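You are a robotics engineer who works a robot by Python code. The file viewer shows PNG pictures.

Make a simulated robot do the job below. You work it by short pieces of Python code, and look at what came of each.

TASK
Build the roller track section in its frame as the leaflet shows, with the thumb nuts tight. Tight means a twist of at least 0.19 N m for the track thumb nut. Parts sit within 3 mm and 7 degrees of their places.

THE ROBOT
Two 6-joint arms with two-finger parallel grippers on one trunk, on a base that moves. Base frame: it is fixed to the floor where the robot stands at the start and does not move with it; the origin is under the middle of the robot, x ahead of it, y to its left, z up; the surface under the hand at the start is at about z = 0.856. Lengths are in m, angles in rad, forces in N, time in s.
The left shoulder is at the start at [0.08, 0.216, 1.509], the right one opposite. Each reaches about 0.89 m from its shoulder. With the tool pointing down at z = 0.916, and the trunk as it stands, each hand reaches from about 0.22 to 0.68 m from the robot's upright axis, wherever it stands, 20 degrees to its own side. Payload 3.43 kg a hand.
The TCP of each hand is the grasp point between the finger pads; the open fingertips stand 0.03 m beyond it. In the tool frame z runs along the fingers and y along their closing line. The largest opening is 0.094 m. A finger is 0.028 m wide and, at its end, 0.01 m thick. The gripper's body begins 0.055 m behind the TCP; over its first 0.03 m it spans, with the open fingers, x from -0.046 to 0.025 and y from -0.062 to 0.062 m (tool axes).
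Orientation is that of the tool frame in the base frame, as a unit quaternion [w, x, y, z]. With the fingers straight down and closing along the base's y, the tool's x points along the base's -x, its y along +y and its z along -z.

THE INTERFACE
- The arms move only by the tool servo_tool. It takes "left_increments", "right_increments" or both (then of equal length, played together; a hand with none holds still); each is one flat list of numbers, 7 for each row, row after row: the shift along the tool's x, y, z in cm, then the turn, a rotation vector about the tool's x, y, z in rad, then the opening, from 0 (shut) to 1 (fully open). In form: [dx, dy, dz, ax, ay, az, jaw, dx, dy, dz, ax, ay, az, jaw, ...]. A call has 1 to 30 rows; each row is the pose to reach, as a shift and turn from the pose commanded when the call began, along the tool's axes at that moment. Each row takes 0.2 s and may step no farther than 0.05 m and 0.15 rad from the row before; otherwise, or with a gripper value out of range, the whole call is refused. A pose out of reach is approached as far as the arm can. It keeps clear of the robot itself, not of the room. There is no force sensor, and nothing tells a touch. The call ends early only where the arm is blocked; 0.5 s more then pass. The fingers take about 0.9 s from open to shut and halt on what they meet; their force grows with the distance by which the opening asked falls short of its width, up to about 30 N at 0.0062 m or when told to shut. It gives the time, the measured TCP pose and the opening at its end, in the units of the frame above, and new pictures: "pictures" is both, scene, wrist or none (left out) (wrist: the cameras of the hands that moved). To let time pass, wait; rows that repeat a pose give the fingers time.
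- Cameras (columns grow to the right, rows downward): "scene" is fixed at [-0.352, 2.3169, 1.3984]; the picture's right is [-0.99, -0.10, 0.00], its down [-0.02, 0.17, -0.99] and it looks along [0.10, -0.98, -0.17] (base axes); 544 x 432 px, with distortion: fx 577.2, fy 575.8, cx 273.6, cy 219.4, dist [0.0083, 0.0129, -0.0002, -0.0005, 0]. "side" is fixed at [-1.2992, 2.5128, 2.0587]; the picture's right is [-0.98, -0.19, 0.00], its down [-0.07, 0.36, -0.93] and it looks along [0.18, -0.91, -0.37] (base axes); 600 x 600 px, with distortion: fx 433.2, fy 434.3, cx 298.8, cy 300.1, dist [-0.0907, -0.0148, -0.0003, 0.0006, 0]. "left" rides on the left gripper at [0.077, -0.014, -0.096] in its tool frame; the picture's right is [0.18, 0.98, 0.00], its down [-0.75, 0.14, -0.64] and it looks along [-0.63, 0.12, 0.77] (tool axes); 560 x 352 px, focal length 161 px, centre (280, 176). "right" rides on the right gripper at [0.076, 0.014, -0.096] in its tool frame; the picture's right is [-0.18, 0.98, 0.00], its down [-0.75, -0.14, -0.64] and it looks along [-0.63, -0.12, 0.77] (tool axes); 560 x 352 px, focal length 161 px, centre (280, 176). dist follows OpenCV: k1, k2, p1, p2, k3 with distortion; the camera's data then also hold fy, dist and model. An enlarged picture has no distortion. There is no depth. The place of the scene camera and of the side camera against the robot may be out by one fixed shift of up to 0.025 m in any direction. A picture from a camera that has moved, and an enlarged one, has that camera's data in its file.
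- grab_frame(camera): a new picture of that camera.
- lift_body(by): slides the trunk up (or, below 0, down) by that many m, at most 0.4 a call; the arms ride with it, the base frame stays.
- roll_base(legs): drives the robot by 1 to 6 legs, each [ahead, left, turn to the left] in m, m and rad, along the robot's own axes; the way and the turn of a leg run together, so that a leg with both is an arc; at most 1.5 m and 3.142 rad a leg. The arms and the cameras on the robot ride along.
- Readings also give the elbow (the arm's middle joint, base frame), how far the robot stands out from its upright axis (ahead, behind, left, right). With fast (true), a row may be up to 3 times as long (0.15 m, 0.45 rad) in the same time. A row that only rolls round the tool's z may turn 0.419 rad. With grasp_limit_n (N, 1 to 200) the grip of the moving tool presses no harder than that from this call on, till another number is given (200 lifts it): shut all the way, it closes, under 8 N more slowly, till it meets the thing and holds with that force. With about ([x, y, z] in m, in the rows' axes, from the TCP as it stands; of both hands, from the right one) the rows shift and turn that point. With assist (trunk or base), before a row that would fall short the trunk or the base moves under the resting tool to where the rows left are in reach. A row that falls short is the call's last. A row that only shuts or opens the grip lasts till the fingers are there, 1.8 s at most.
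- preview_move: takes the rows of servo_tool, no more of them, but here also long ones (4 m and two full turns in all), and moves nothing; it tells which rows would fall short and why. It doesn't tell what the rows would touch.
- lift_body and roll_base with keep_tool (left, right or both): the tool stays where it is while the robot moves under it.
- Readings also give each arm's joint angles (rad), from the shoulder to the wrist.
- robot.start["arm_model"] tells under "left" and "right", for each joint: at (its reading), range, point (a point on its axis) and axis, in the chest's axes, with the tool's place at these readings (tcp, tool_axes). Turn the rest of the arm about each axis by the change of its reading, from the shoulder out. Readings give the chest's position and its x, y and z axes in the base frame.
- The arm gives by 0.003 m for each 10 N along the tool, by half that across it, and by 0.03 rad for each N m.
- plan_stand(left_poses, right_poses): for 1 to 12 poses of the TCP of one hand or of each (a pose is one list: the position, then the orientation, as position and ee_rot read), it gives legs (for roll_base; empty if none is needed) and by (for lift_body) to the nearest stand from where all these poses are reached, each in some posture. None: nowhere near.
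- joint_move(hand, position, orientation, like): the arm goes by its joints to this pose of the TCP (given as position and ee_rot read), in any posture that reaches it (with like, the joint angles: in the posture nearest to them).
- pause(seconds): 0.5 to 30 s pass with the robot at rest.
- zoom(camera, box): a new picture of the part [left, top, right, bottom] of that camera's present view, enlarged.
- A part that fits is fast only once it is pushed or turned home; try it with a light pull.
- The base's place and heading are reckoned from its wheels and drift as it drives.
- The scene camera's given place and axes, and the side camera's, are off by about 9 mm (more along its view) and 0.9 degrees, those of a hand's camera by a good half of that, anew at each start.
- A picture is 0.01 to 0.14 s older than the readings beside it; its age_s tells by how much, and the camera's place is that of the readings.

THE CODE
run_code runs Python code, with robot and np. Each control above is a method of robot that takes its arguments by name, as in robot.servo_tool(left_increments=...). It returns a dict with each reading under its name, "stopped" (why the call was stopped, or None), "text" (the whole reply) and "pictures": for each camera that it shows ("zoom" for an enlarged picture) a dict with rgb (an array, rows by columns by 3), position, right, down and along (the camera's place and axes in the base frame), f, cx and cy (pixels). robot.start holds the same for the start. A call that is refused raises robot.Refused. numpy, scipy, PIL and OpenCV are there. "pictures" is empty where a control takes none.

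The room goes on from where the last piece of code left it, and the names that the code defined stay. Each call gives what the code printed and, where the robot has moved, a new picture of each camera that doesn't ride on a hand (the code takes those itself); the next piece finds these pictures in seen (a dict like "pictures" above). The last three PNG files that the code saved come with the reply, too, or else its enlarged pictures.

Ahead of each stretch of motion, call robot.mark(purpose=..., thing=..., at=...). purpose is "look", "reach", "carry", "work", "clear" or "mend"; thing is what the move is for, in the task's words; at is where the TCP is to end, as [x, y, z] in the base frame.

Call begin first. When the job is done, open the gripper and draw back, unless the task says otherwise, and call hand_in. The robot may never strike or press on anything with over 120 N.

Request:
begin()

```text
The code runs in /workdir/runs/start0.
time_s: 0.0
left_position: [0.485, 0.2532, 0.9992]
left_ee_rot: [-0.001, 0.0, 1.0, 0.0]
left_finger_gap: 0.094
left_joint angles: [0.093, 0.148, 0.0, 1.695, 0.0, -1.841, -0.093]
left_elbow: [0.1707, 0.2239, 1.1566]
right_position: [0.5813, -0.2313, 1.0977]
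right_ee_rot: [0.0, 0.0, 1.0, 0.0]
right_finger_gap: 0.094
right_joint angles: [0.031, 0.475, 0.0, 1.531, 0.0, -2.005, -0.031]
right_elbow: [0.2811, -0.2245, 1.2042]
trunk travel left (down, up): [-0.84, 0.0]
robot x, y, heading: [-0.0002, -0.0, 0.001]
stands out: [0.628, 0.332, 0.315, 0.304]
chest position: [0.0003, 0.0007, 1.5085]
chest axes: [[1.0, 0.0, -0.0002], [0.0, 1.0, 0.0], [0.0002, 0.0, 1.0]]
at 0 s; pictures: scene, side
```

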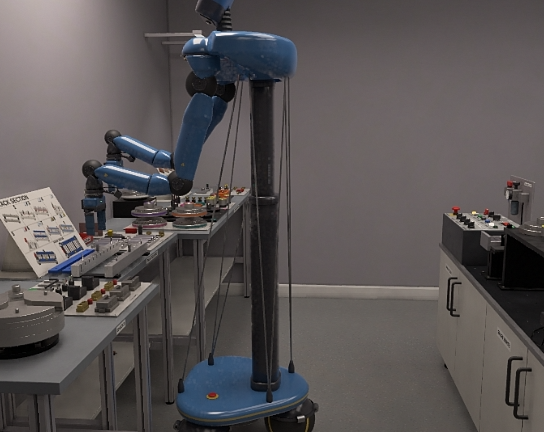

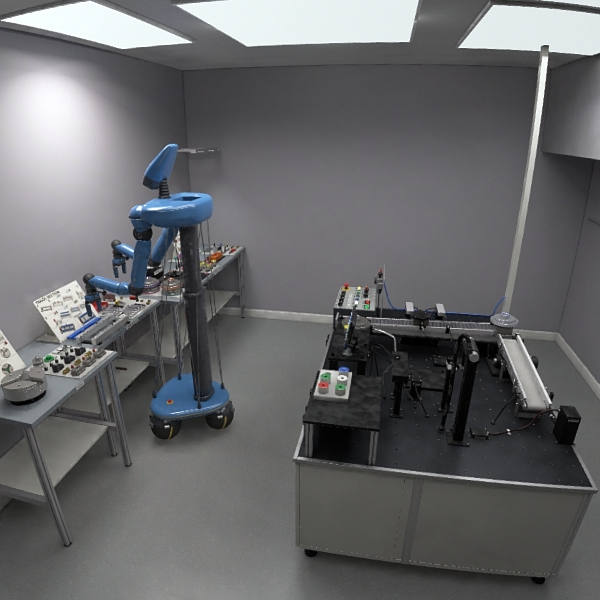

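```python
from PIL import Image
import os
def save(p, name, s=1):
    im=Image.fromarray(np.asarray(p['rgb']).astype(np.uint8))
    if s!=1: im=im.resize((int(im.width*s),int(im.height*s)),Image.LANCZOS)
    im.save(name)
print(robot.start.keys())
r=robot.zoom(camera='scene',box=[0,175,110,290]); print(r['text']); save(r['pictures']['zoom'],'a.png')
print(r['pictures']['zoom']['rgb'].shape)
L=robot.grab_frame(camera='left'); save(L['pictures']['left'],'l.png',2)
R=robot.grab_frame(camera='right'); save(R['pictures']['right'],'r.png',2)
print(L['text'])
print({k:v for k,v in L['pictures']['left'].items() if k!='rgb'})
```

```text
dict_keys(['stopped', 'text', 'time_s', 'left_position', 'left_ee_rot', 'left_finger_gap', 'left_joint angles', 'left_elbow', 'right_position', 'right_ee_rot', 'right_finger_gap', 'right_joint angles', 'right_elbow', 'trunk travel left (down, up)', 'robot x, y, heading', 'stands out', 'chest position', 'chest axes', 'pictures', 'arm_model'])
3.78 times; it has an f, cx and cy of its own
(435, 544, 3)
taken
{'position': array([0.4081, 0.2385, 1.0962]), 'right': array([-0.1835,  0.983 ,  0.0011]), 'down': array([0.7541, 0.14  , 0.6417]), 'along': array([ 0.6306,  0.1186, -0.767 ]), 'f': 160.7, 'cx': 280.0, 'cy': 176.0, 'age_s': 0.046}
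at 0 s; pictures: a.png, l.png, r.png
```

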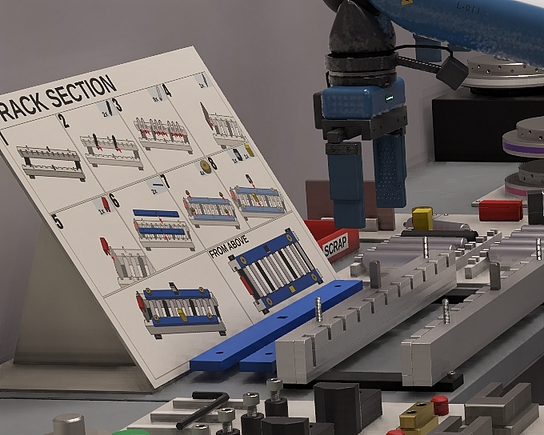

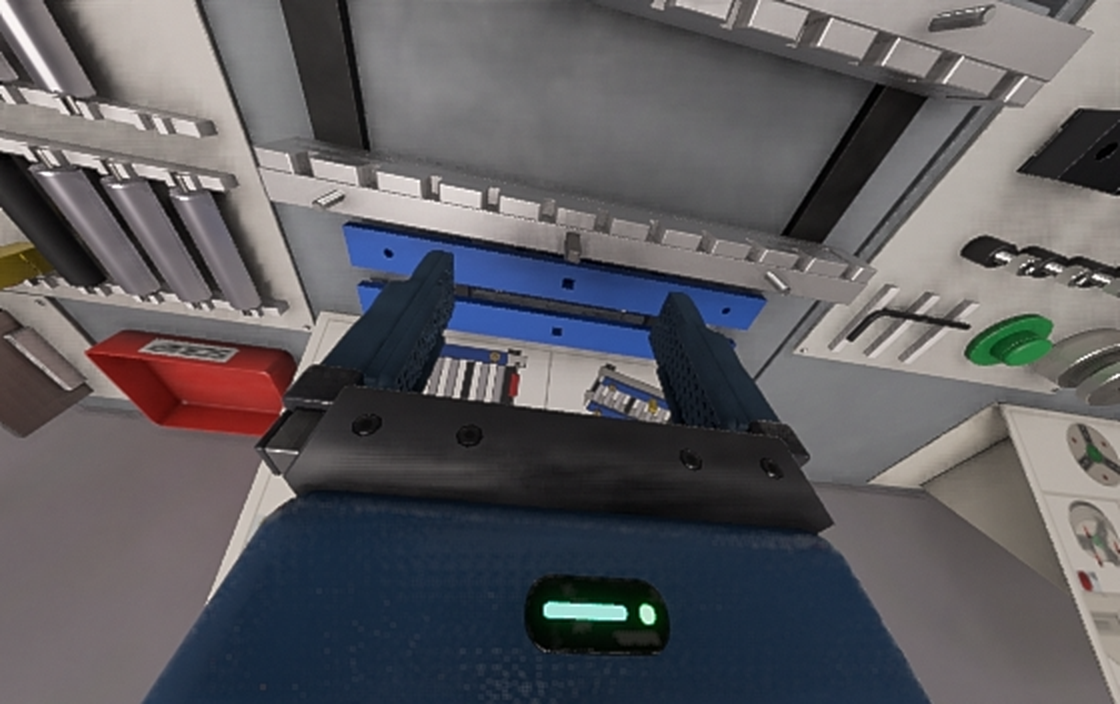

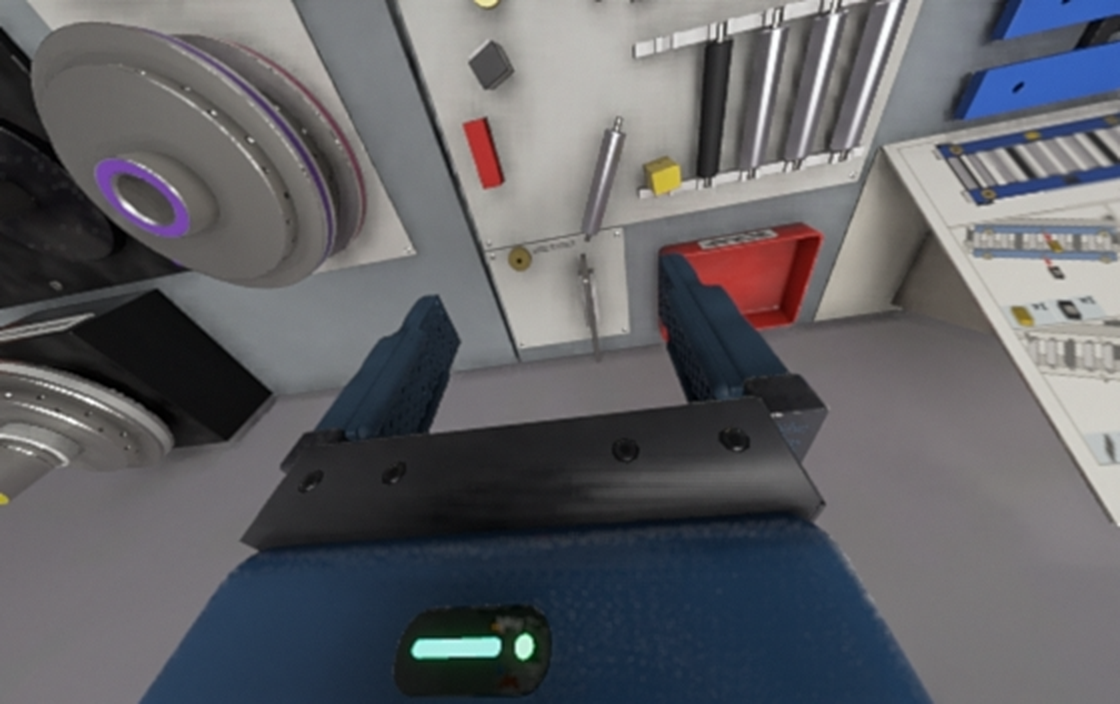

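```python
import cv2
def zm(cam,box,name=None,s=1):
    r=robot.zoom(camera=cam,box=box); p=r['pictures']['zoom']
    if name: save(p,name,s)
    return p
p=zm('scene',[0,185,72,242],'a.png',2)
p=zm('scene',[12,222,92,285],'b.png',2)
p=zm('side',[25,270,115,350],'c.png',2)
print(robot.start['arm_model'])
```

```text
{'left': {'at': [0.09303, 0.14783, 0.0, 1.69419, 0.0, -1.84185, -0.09303], 'range': [[-1.8675, 1.8675], [-1.15192, 2.16421], [0.0, 0.0], [0.03491, 2.56563], [-2.86234, 2.86234], [-2.00713, 2.00713], [-3.00197, 3.00197]], 'point': [[0.0796, 0.2156, 0.1021], [0.0796, 0.2156, 0.0002], [0.0956, 0.2171, -0.1073], [0.1693, 0.224, -0.3528], [0.2767, 0.234, -0.3612], [0.4838, 0.2533, -0.3033], [0.4838, 0.2533, -0.3733]], 'axis': [[-0.0002, 0.0, 1.0], [0.0929, -0.9957, 0.0], [0.0, 0.0, 0.0], [0.0929, -0.9957, 0.0], [-0.9592, -0.0895, -0.2681], [0.0929, -0.9957, 0.0], [-0.0003, -0.0001, 1.0]], 'slides': [False, False, False, False, False, False, False], 'tcp': [0.4839, 0.2534, -0.5083], 'tool_axes': [[-1.0, 0.0, -0.0003], [0.0, 1.0, 0.0001], [0.0003, 0.0001, -1.0]]}, 'right': {'at': [0.03124, 0.47525, 0.0, 1.5303, 0.0, -2.00556, -0.03124], 'range': [[-1.8675, 1.8675], [-1.15192, 2.16421], [0.0, 0.0], [0.03491, 2.56563], [-2.86234, 2.86234], [-2.00713, 2.00713], [-3.00197, 3.00197]], 'point': [[0.0796, -0.2156, 0.1021], [0.0796, -0.2156, 0.0002], [0.1294, -0.2172, -0.0964], [0.2784, -0.2218, -0.3051], [0.3861, -0.2252, -0.2958], [0.5818, -0.2313, -0.2048], [0.5818, -0.2313, -0.2748]], 'axis': [[0.0002, 0.0, -1.0], [-0.0313, -0.9995, 0.0], [0.0, 0.0, 0.0], [-0.0313, -0.9995, 0.0], [0.9064, -0.0284, 0.4215], [-0.0313, -0.9995, 0.0], [0.0003, 0.0, -1.0]], 'slides': [False, False, False, False, False, False, False], 'tcp': [0.5818, -0.2313, -0.4098], 'tool_axes': [[-1.0, 0.0001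, -0.0003], [0.0001, 1.0, 0.0], [0.0003, 0.0, -1.0]]}}
at 0 s; pictures: a.png, b.png, c.png
```

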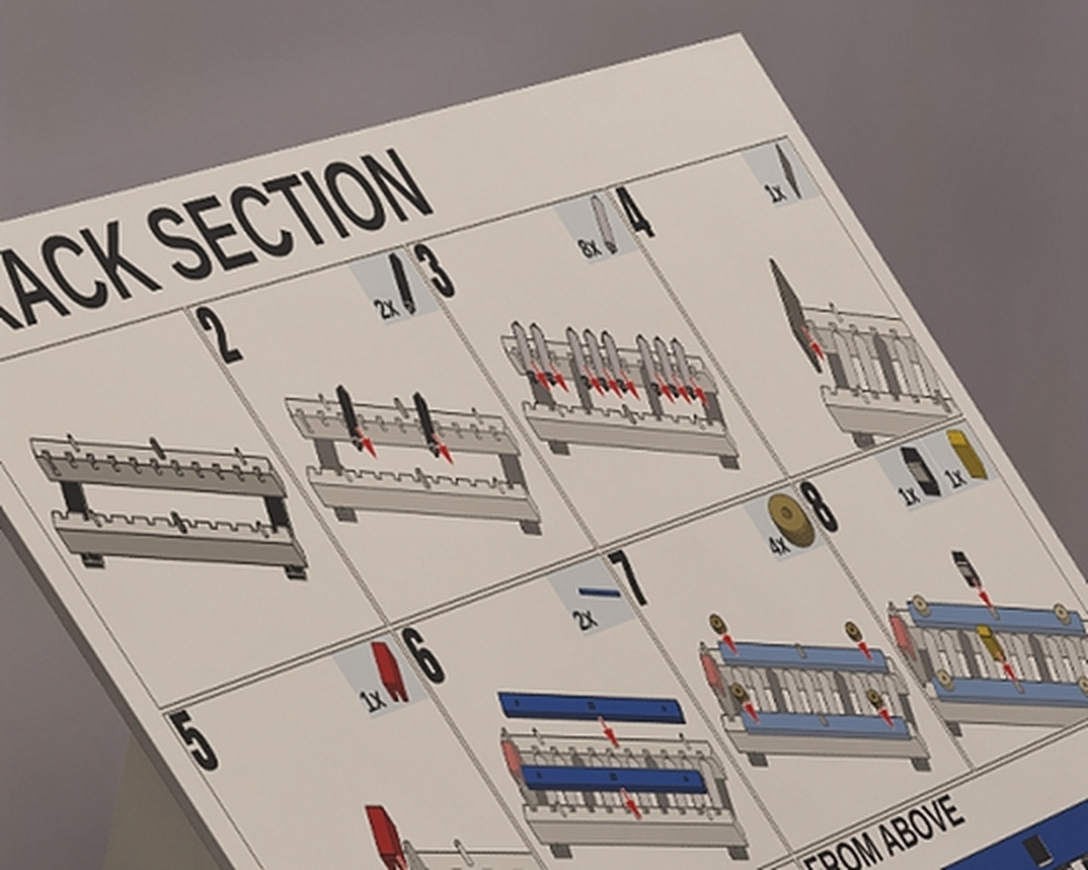

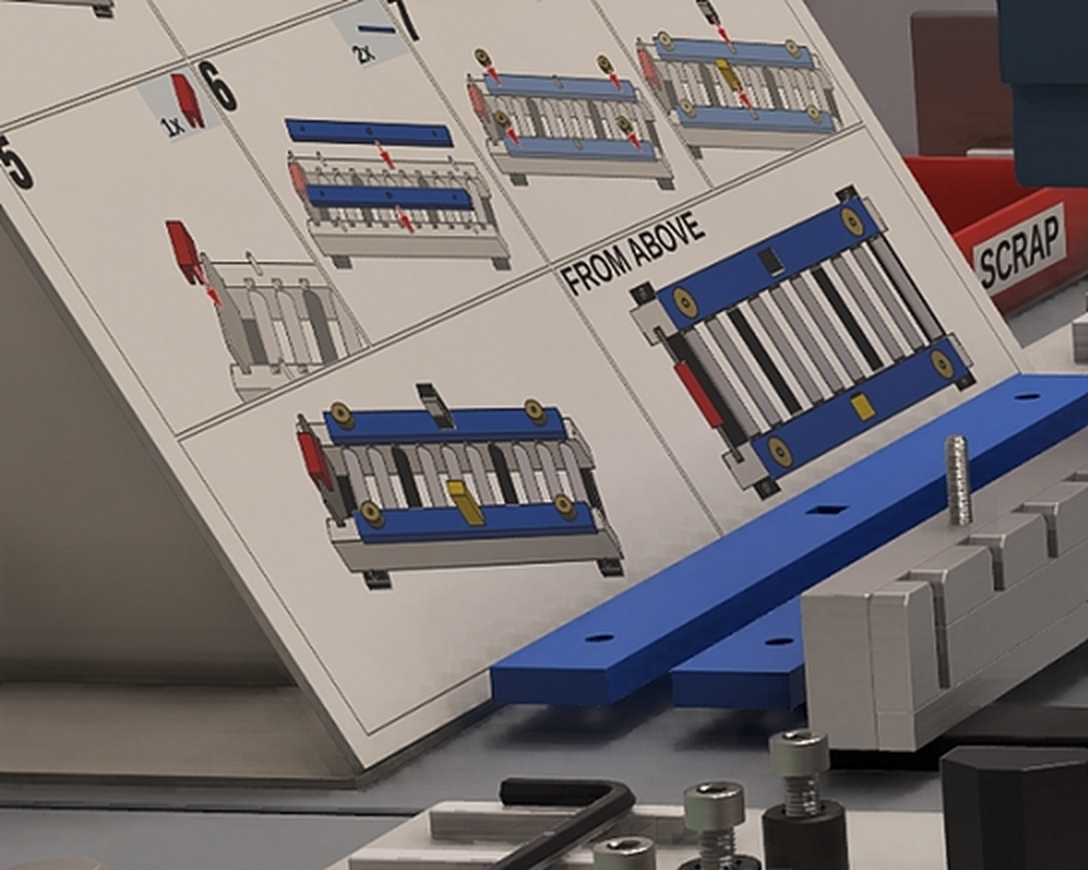

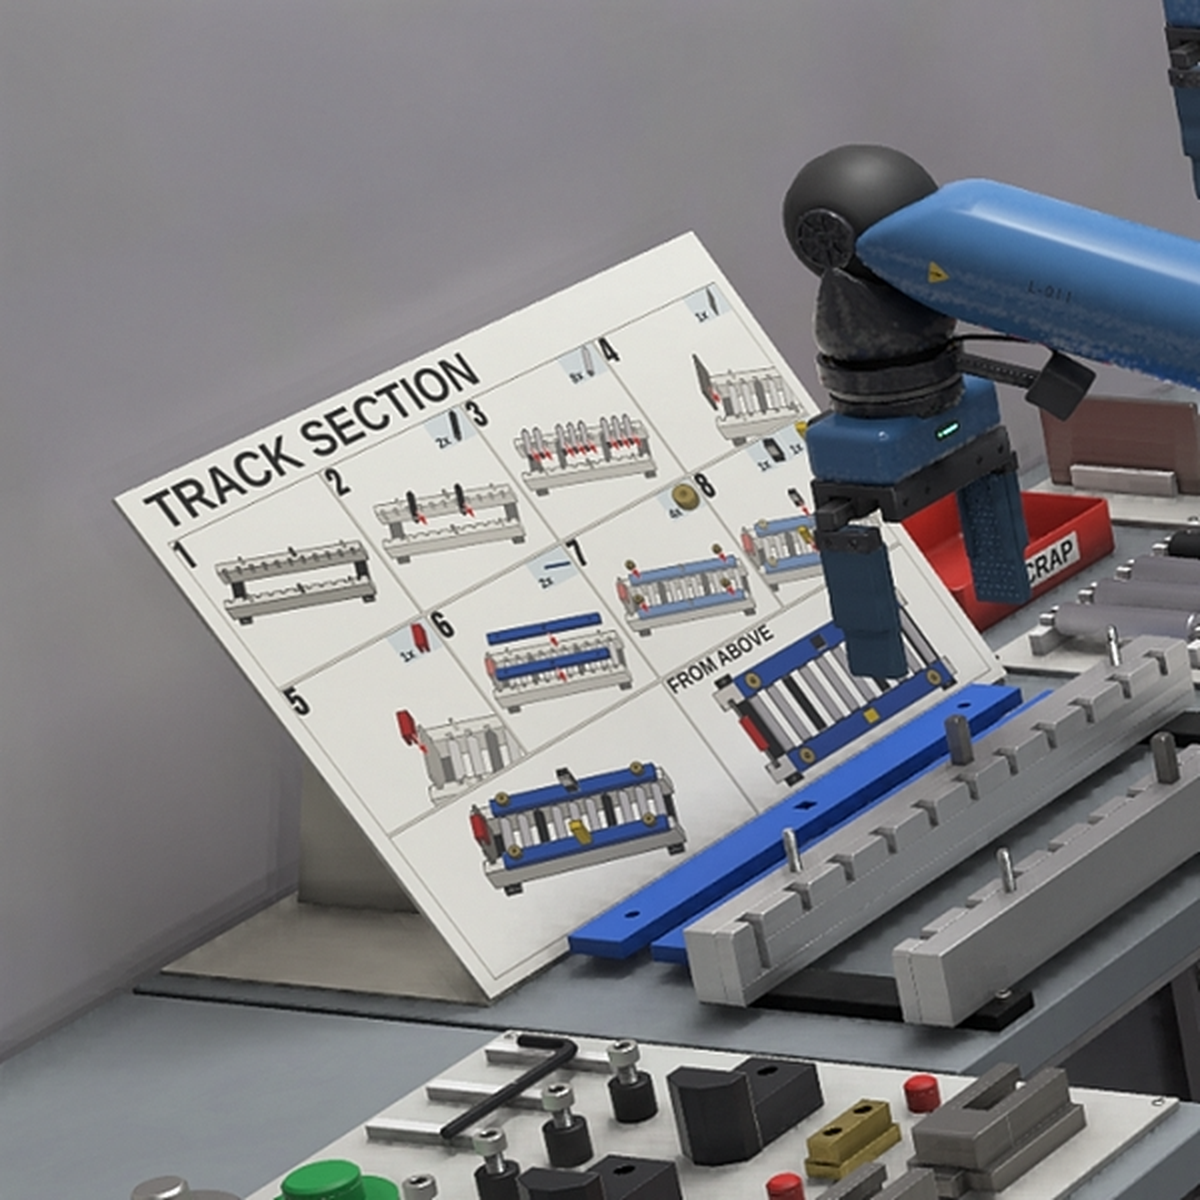

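```python
def zm(cam,box,name=None,s=1):
    r=robot.zoom(camera=cam,box=box); p=r['pictures']['zoom']
    if name: save(p,name,s)
    return p
p=zm('scene',[52,230,88,262],'a.png',2);print(p['rgb'].shape,p['f'])
p=zm('scene',[30,243,62,270],'b.png',2)
p=zm('scene',[40,190,70,222],'c.png',2)
```

```text
(435, 544, 3) 7839.4
at 0 s; pictures: a.png, b.png, c.png
```

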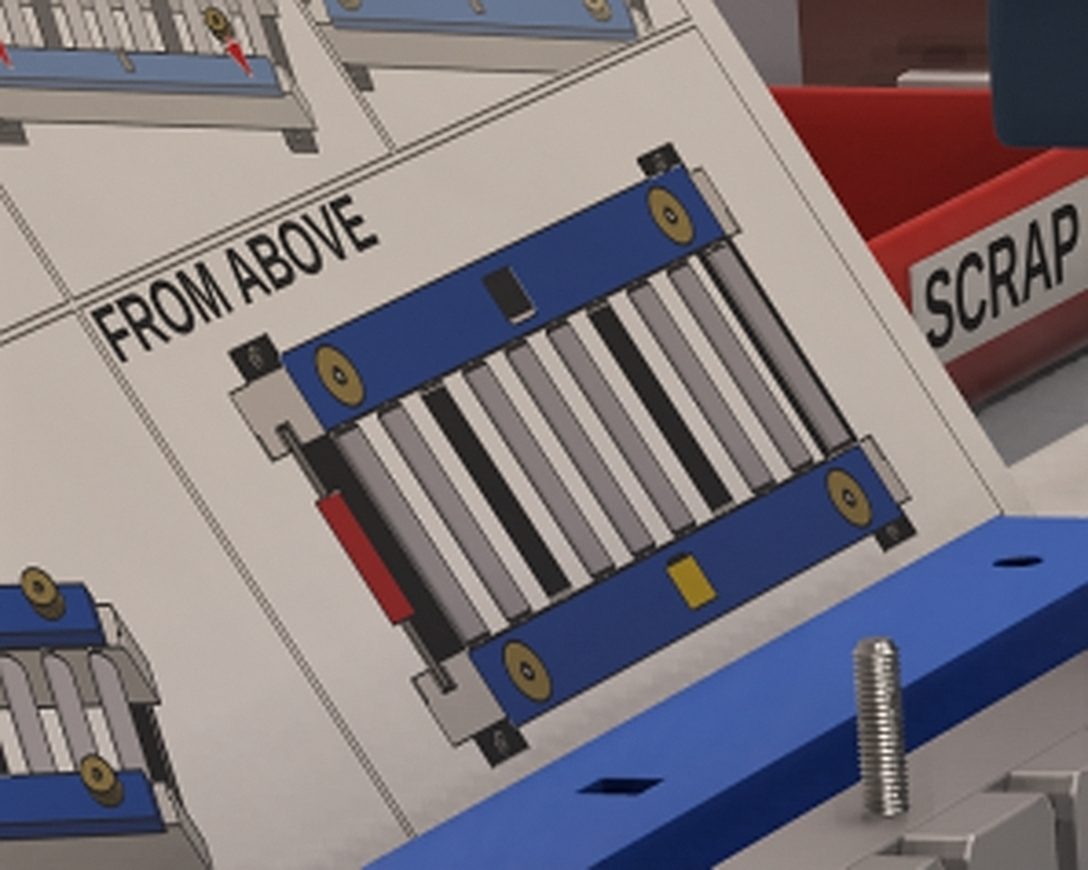

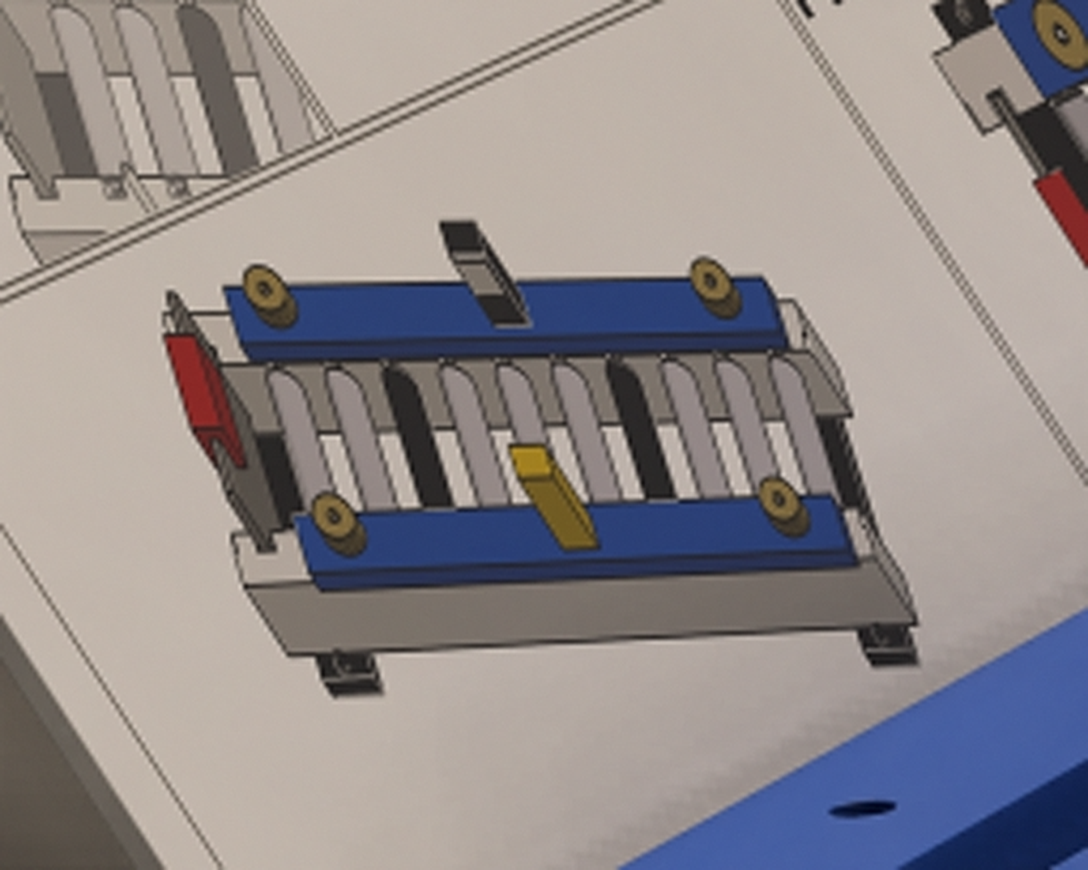

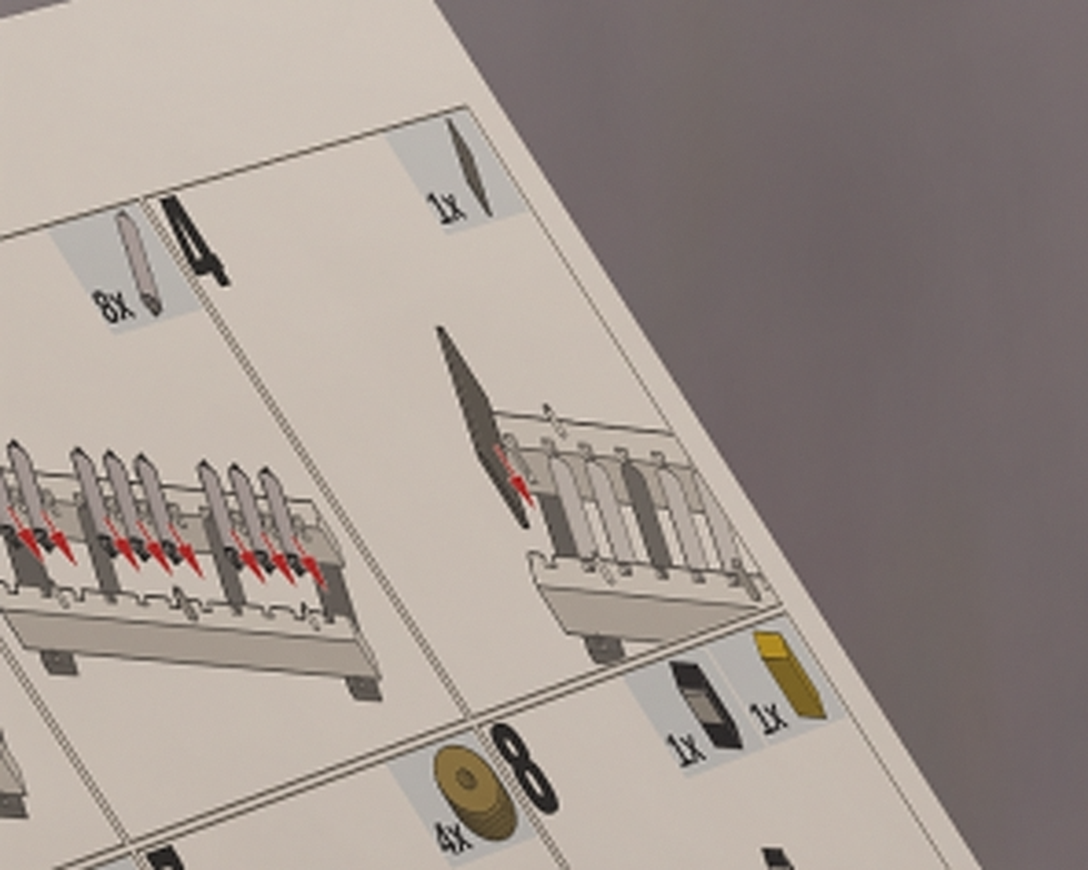

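```python
p=zm('right',[200,0,380,130],'a.png',2);print(p['rgb'].shape,p['f'])
p=zm('right',[220,90,420,200],'b.png',2)
p=zm('left',[0,0,180,200],'c.png',2)
```

```text
(352, 560, 3) 435.2
at 0 s; pictures: a.png, b.png, c.png
```

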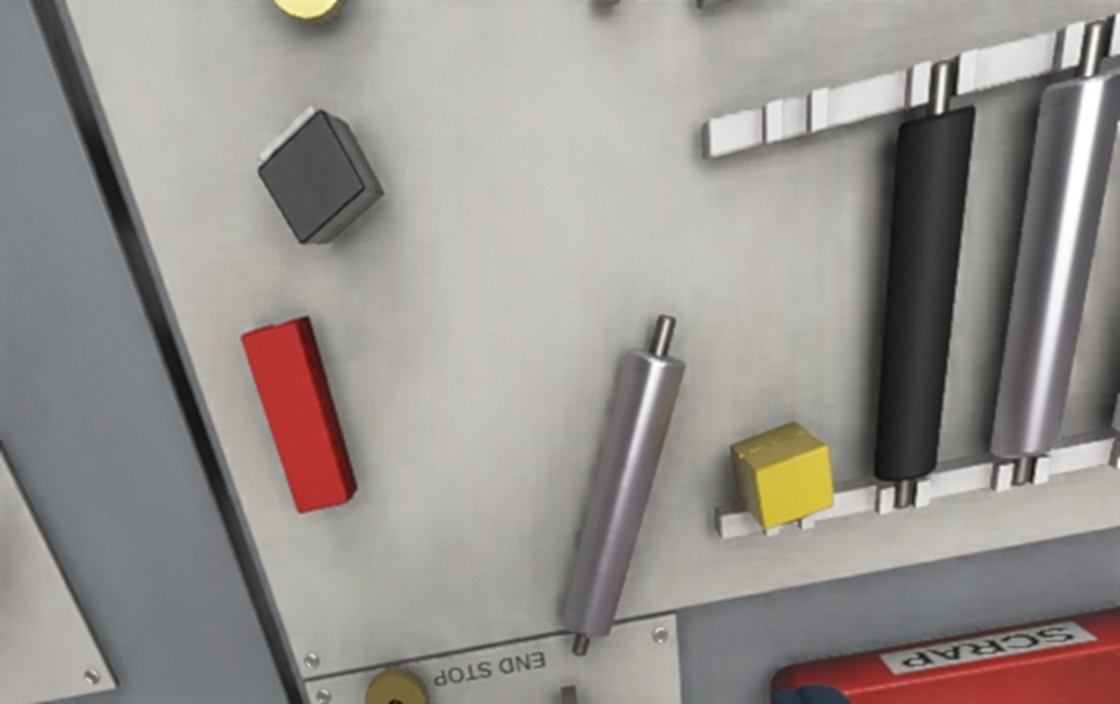

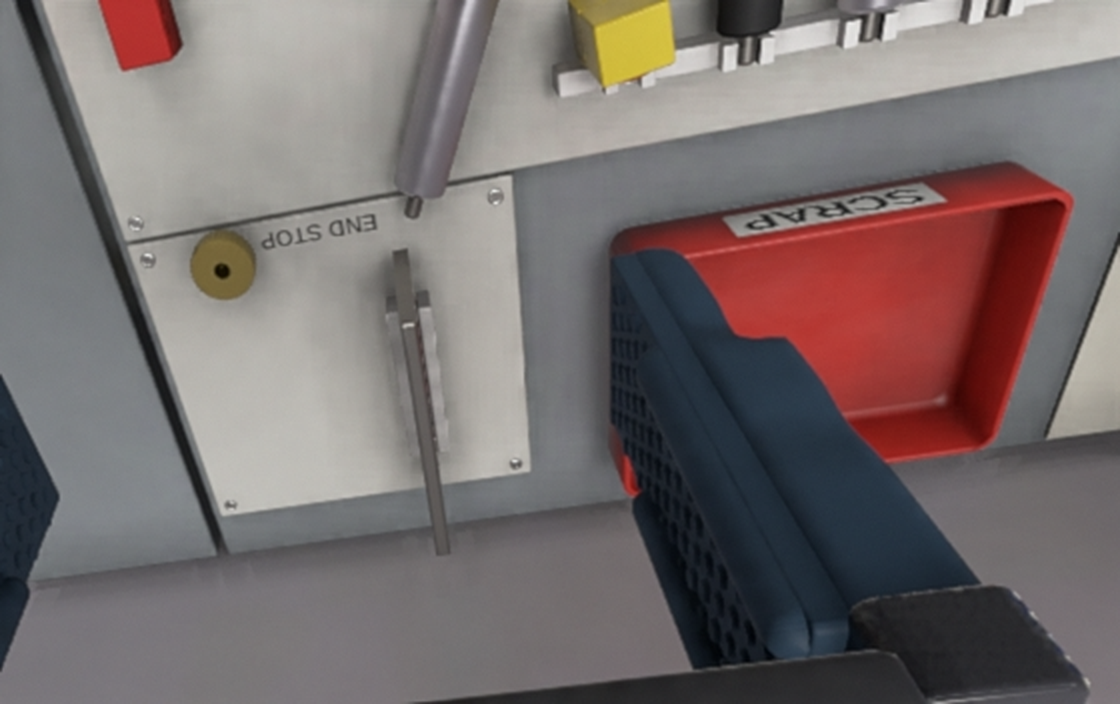

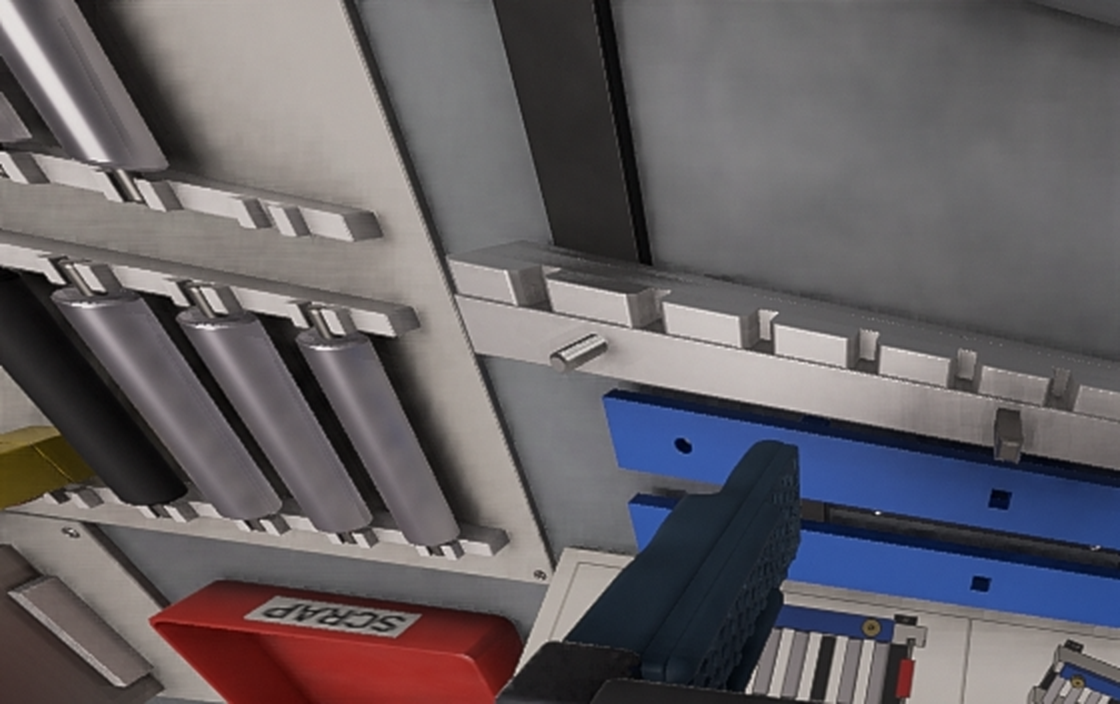

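```python
p=zm('scene',[70,205,170,285],'a.png',2)
p=zm('side',[85,275,165,345],'b.png',2)
p=zm('scene',[40,235,150,300],'c.png',2)
```

```text
at 0 s; pictures: a.png, b.png, c.png
```

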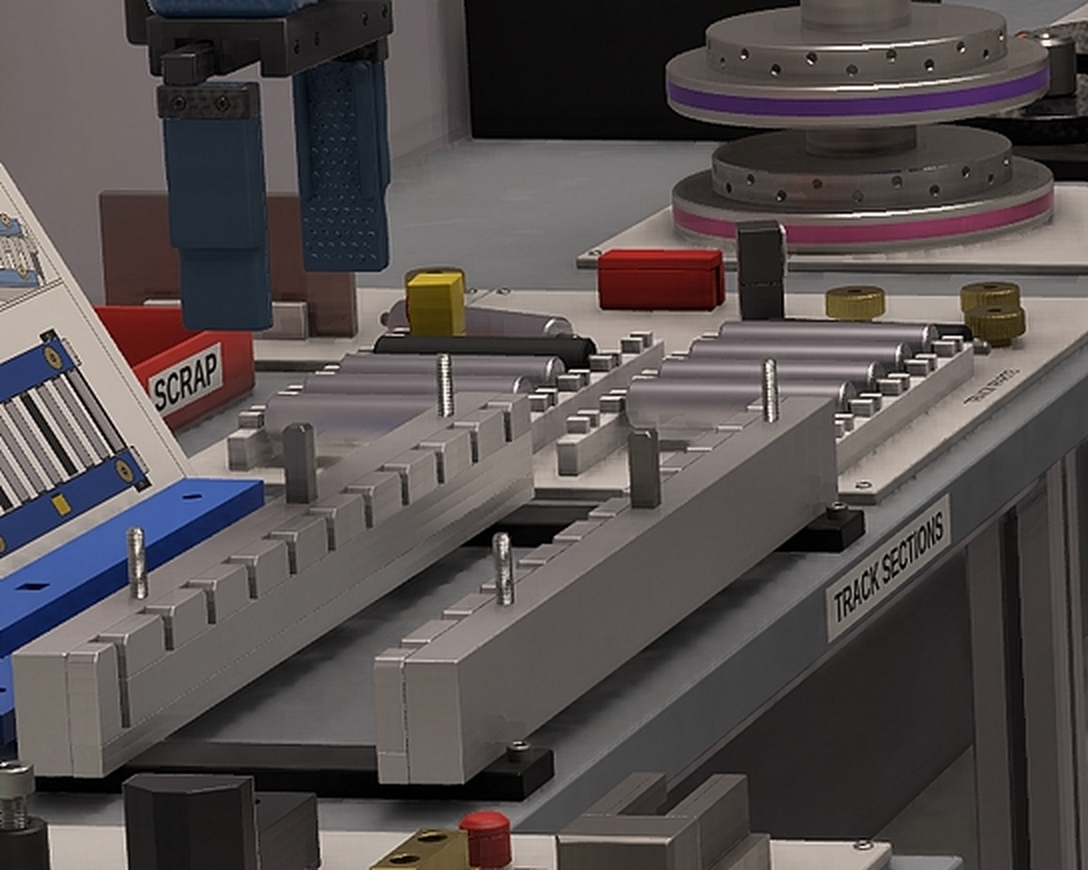

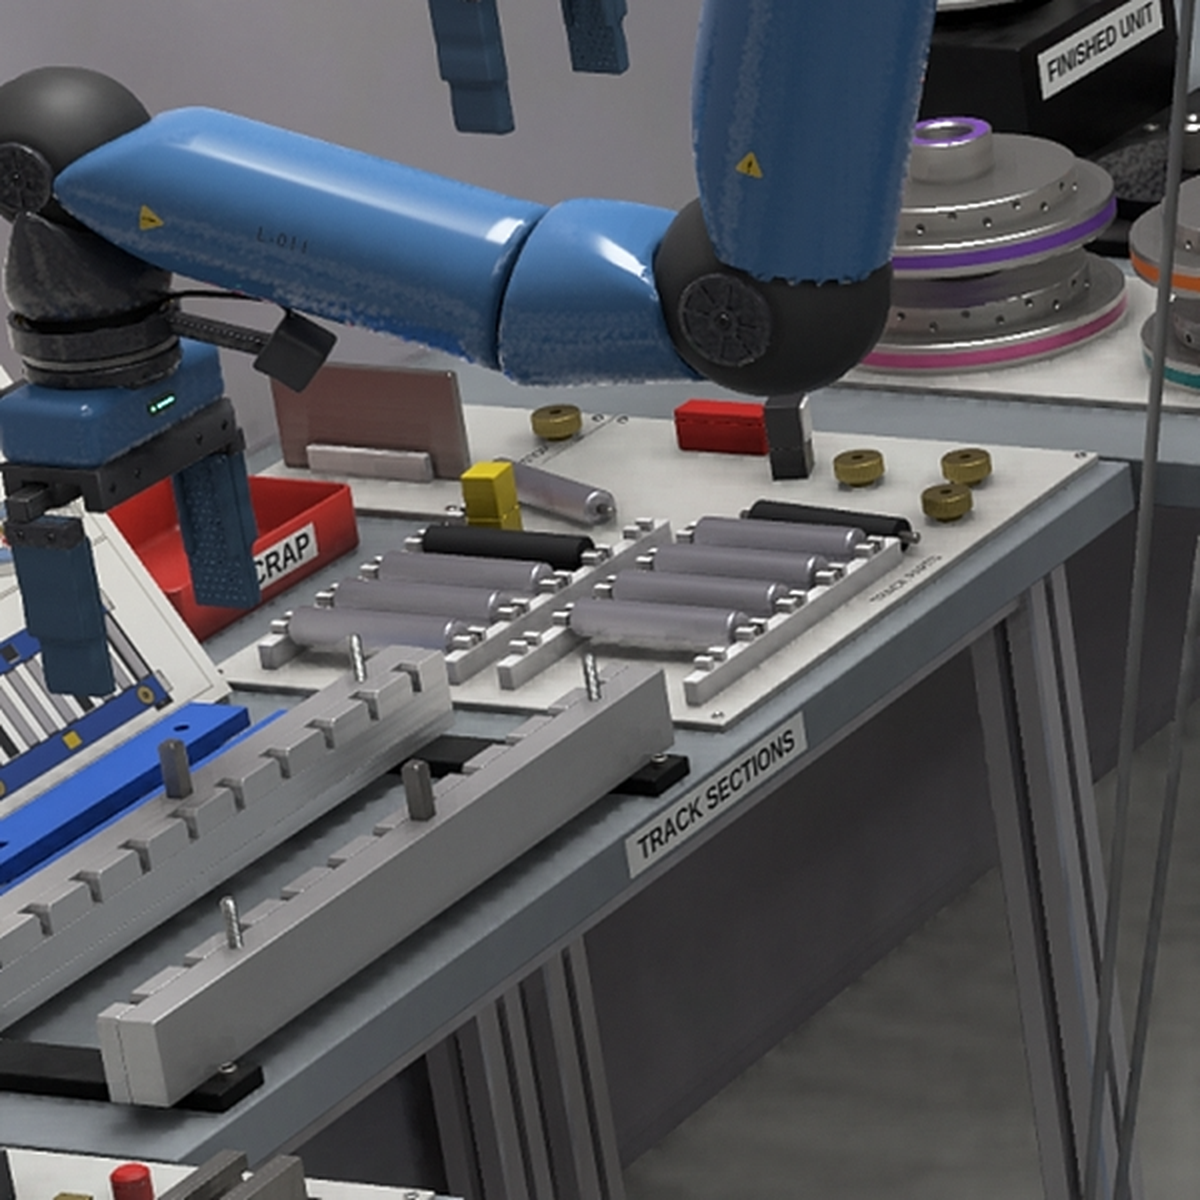

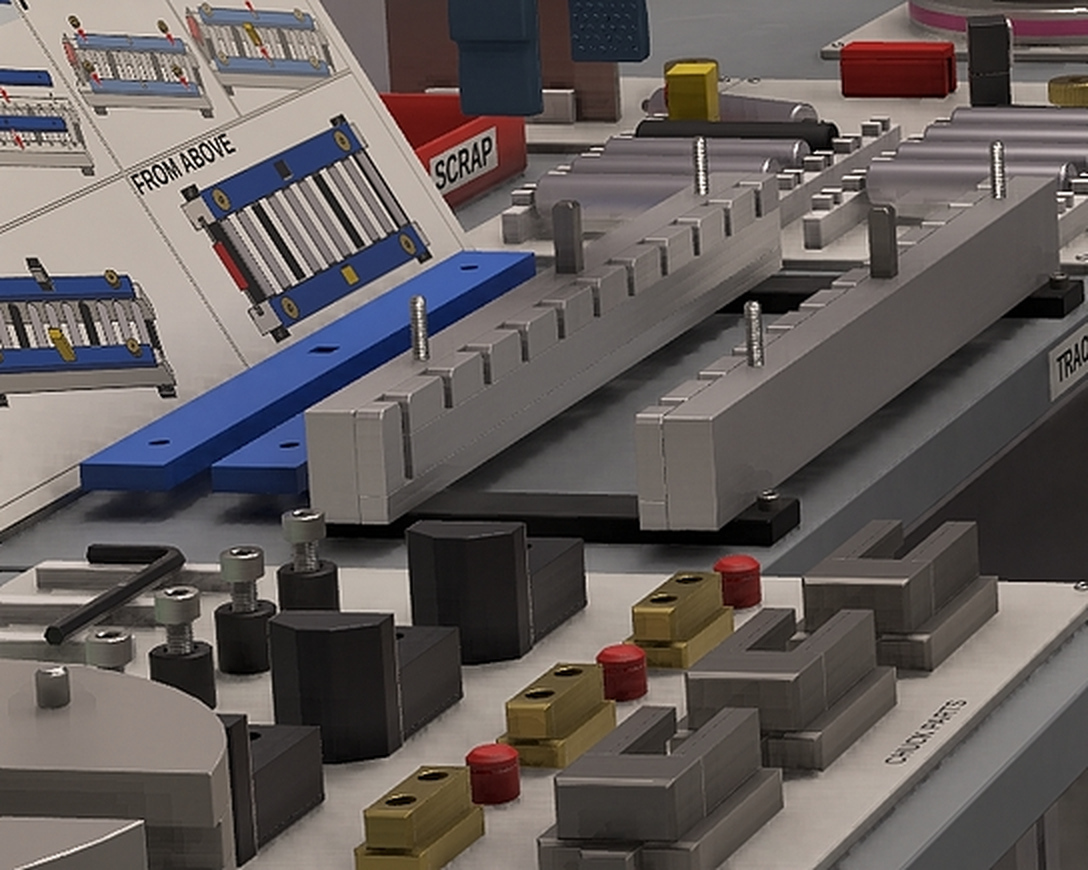

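```python
import time, pickle
from scipy.spatial.transform import Rotation as Rot
from PIL import ImageDraw
def proj(p,X):
    X=np.asarray(X,float); d=X-np.array(p['position'])
    z=d@np.array(p['along'])
    return np.stack([p['cx']+p['f']*(d@np.array(p['right']))/z, p['cy']+p['f']*(d@np.array(p['down']))/z],-1)
def ray(p,u,v):
    d=np.array(p['along'])+np.array(p['right'])*(u-p['cx'])/p['f']+np.array(p['down'])*(v-p['cy'])/p['f']
    return np.array(p['position']),d/np.linalg.norm(d)
def onz(p,u,v,z):
    o,d=ray(p,u,v); return o+d*(z-o[2])/d[2]
def tri(obs):
    A=np.zeros((3,3));b=np.zeros(3)
    for p,u,v in obs:
        o,d=ray(p,u,v); M=np.eye(3)-np.outer(d,d);A+=M;b+=M@o
    X=np.linalg.solve(A,b)
    return X,[np.round(np.linalg.norm(np.cross(X-ray(p,u,v)[0],ray(p,u,v)[1]))*1000,2) for p,u,v in obs]
t=time.time()
p=zm('left',[0,0,140,88]); print(time.time()-t, {k:v for k,v in p.items() if k!='rgb'})
p=zm('left',[140,88,280,176]); print(time.time()-t, {k:v for k,v in p.items() if k!='rgb'})
p=zm('scene',[140,88,280,176]); print(time.time()-t, {k:v for k,v in p.items() if k!='rgb'})
r=robot.grab_frame(camera='left'); print(r.keys()); print(r['text'])
r=robot.zoom(camera='left',box=[0,0,140,88]); print(r.keys()); print(r['text'])
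print(robot.start['left_position'],robot.start['left_ee_rot'])
```

```text
0.7061889171600342 {'position': array([0.4081, 0.2385, 1.0962]), 'right': array([-0.1835,  0.983 ,  0.0011]), 'down': array([0.7541, 0.14  , 0.6417]), 'along': array([ 0.6306,  0.1186, -0.767 ]), 'f': 643.0, 'cx': 1120.0, 'cy': 704.0, 'age_s': 0.046}
1.185981273651123 {'position': array([0.4081, 0.2385, 1.0962]), 'right': array([-0.1835,  0.983 ,  0.0011]), 'down': array([0.7541, 0.14  , 0.6417]), 'along': array([ 0.6306,  0.1186, -0.767 ]), 'f': 643.0, 'cx': 560.0, 'cy': 352.0, 'age_s': 0.046}
1.7409932613372803 {'position': array([-0.352 ,  2.3169,  1.3984]), 'right': array([-0.9947, -0.1029,  0.    ]), 'down': array([-0.0174,  0.1679, -0.9857]), 'along': array([ 0.1014, -0.9804, -0.1688]), 'f': 2245.7, 'cx': 519.0, 'cy': 558.1, 'age_s': 0.073}
dict_keys(['stopped', 'text', 'taken', 'pictures'])
taken
dict_keys(['stopped', 'text', '4.00 times; it has an f, cx and cy of its own', 'pictures'])
4.00 times; it has an f, cx and cy of its own
[0.485, 0.2532, 0.9992] [-0.001, 0.0, 1.0, 0.0]
at 0 s; pictures: 018_zoom.png, 019_zoom.png, 021_zoom.png
```

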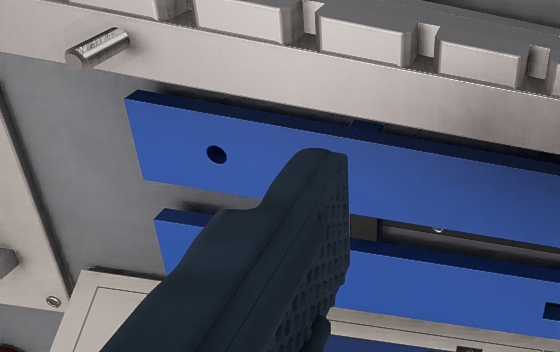

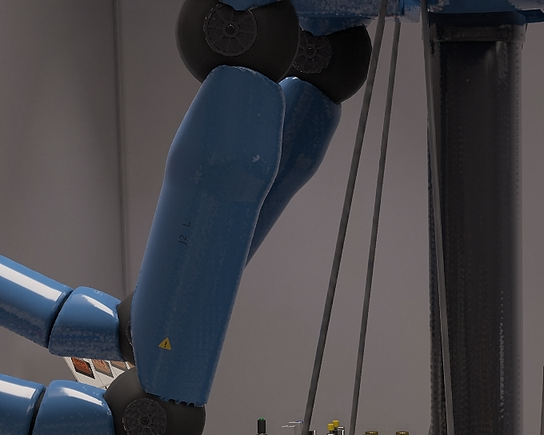

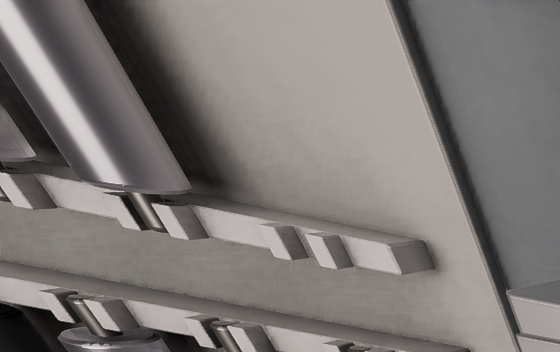

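```python
state=dict(robot.start)
SH={}
def pose(h,s=None):
    s=s or state
    q=s[h+'_ee_rot']; return np.array(s[h+'_position'],float), Rot.from_quat([q[1],q[2],q[3],q[0]]).as_matrix()
def mosaic(cam,name,k=4,rows=None,cols=None):
    W,H=560,352
    rows=range(int(np.ceil(k*0.7))) if rows is None else rows
    cols=range(k) if cols is None else cols
    img=np.zeros((H*k,W*k,3),np.uint8)
    for j in rows:
        for i in cols:
            p=zm(cam,[i*W/k,j*H/k,(i+1)*W/k,(j+1)*H/k])
            x0=int(round(280*k-p['cx'])); y0=int(round(176*k-p['cy']))
            img[y0:y0+H,x0:x0+W]=p['rgb']
    q=dict(p); q['rgb']=img; q['cx']=280.*k; q['cy']=176.*k
    q['tool']=pose(cam); q['cam']=cam; q['raw']={kk:np.array(p[kk]) for kk in ['position','right','down','along']}
    SH[name]=q
    return q
def ortho(p,xr,yr,z,res=0.0005,name=None,grid=0.05):
    # image up = +x, image right = -y
    xs=np.arange(xr[1],xr[0],-res)-res/2; ys=np.arange(yr[1],yr[0],-res)-res/2
    Y,X=np.meshgrid(ys,xs); P=np.stack([X,Y,np.full_like(X,z)],-1)
    uv=proj(p,P)-0.5
    bad=((P-np.array(p['position']))@np.array(p['along']))<=0.01
    uv[bad]=-10
    im=cv2.remap(np.asarray(p['rgb']),uv[...,0].astype(np.float32),uv[...,1].astype(np.float32),cv2.INTER_CUBIC)
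    if name:
        I=Image.fromarray(im); d=ImageDraw.Draw(I)
        if grid:
            for gx in np.arange(np.ceil(xr[0]/grid)*grid,xr[1],grid):
                v=(xr[1]-gx)/res; d.line([(0,v),(12,v)],fill=(0,255,0)); d.text((14,v-5),'%.3f'%gx,fill=(0,255,0))
                for gy in np.arange(np.ceil(yr[0]/grid)*grid,yr[1],grid):
                    u=(yr[1]-gy)/res; d.line([(u-3,v),(u+3,v)],fill=(0,255,0)); d.line([(u,v-3),(u,v+3)],fill=(0,255,0))
            for gy in np.arange(np.ceil(yr[0]/grid)*grid,yr[1],grid):
                u=(yr[1]-gy)/res; d.line([(u,0),(u,12)],fill=(0,255,0)); d.text((u-12,14),'%.3f'%gy,fill=(0,255,0))
        I.save(name)
    return im
L0=mosaic('left','L0',rows=range(4)); R0=mosaic('right','R0',rows=range(4))
ortho(L0,[0.28,0.78],[-0.15,0.55],0.90,name='a.png')
ortho(R0,[0.40,0.85],[-0.45,0.25],0.865,name='b.png')
print(L0['f'],R0['f'])
```

```text
643.0 643.0
at 0 s; pictures: a.png, b.png
```

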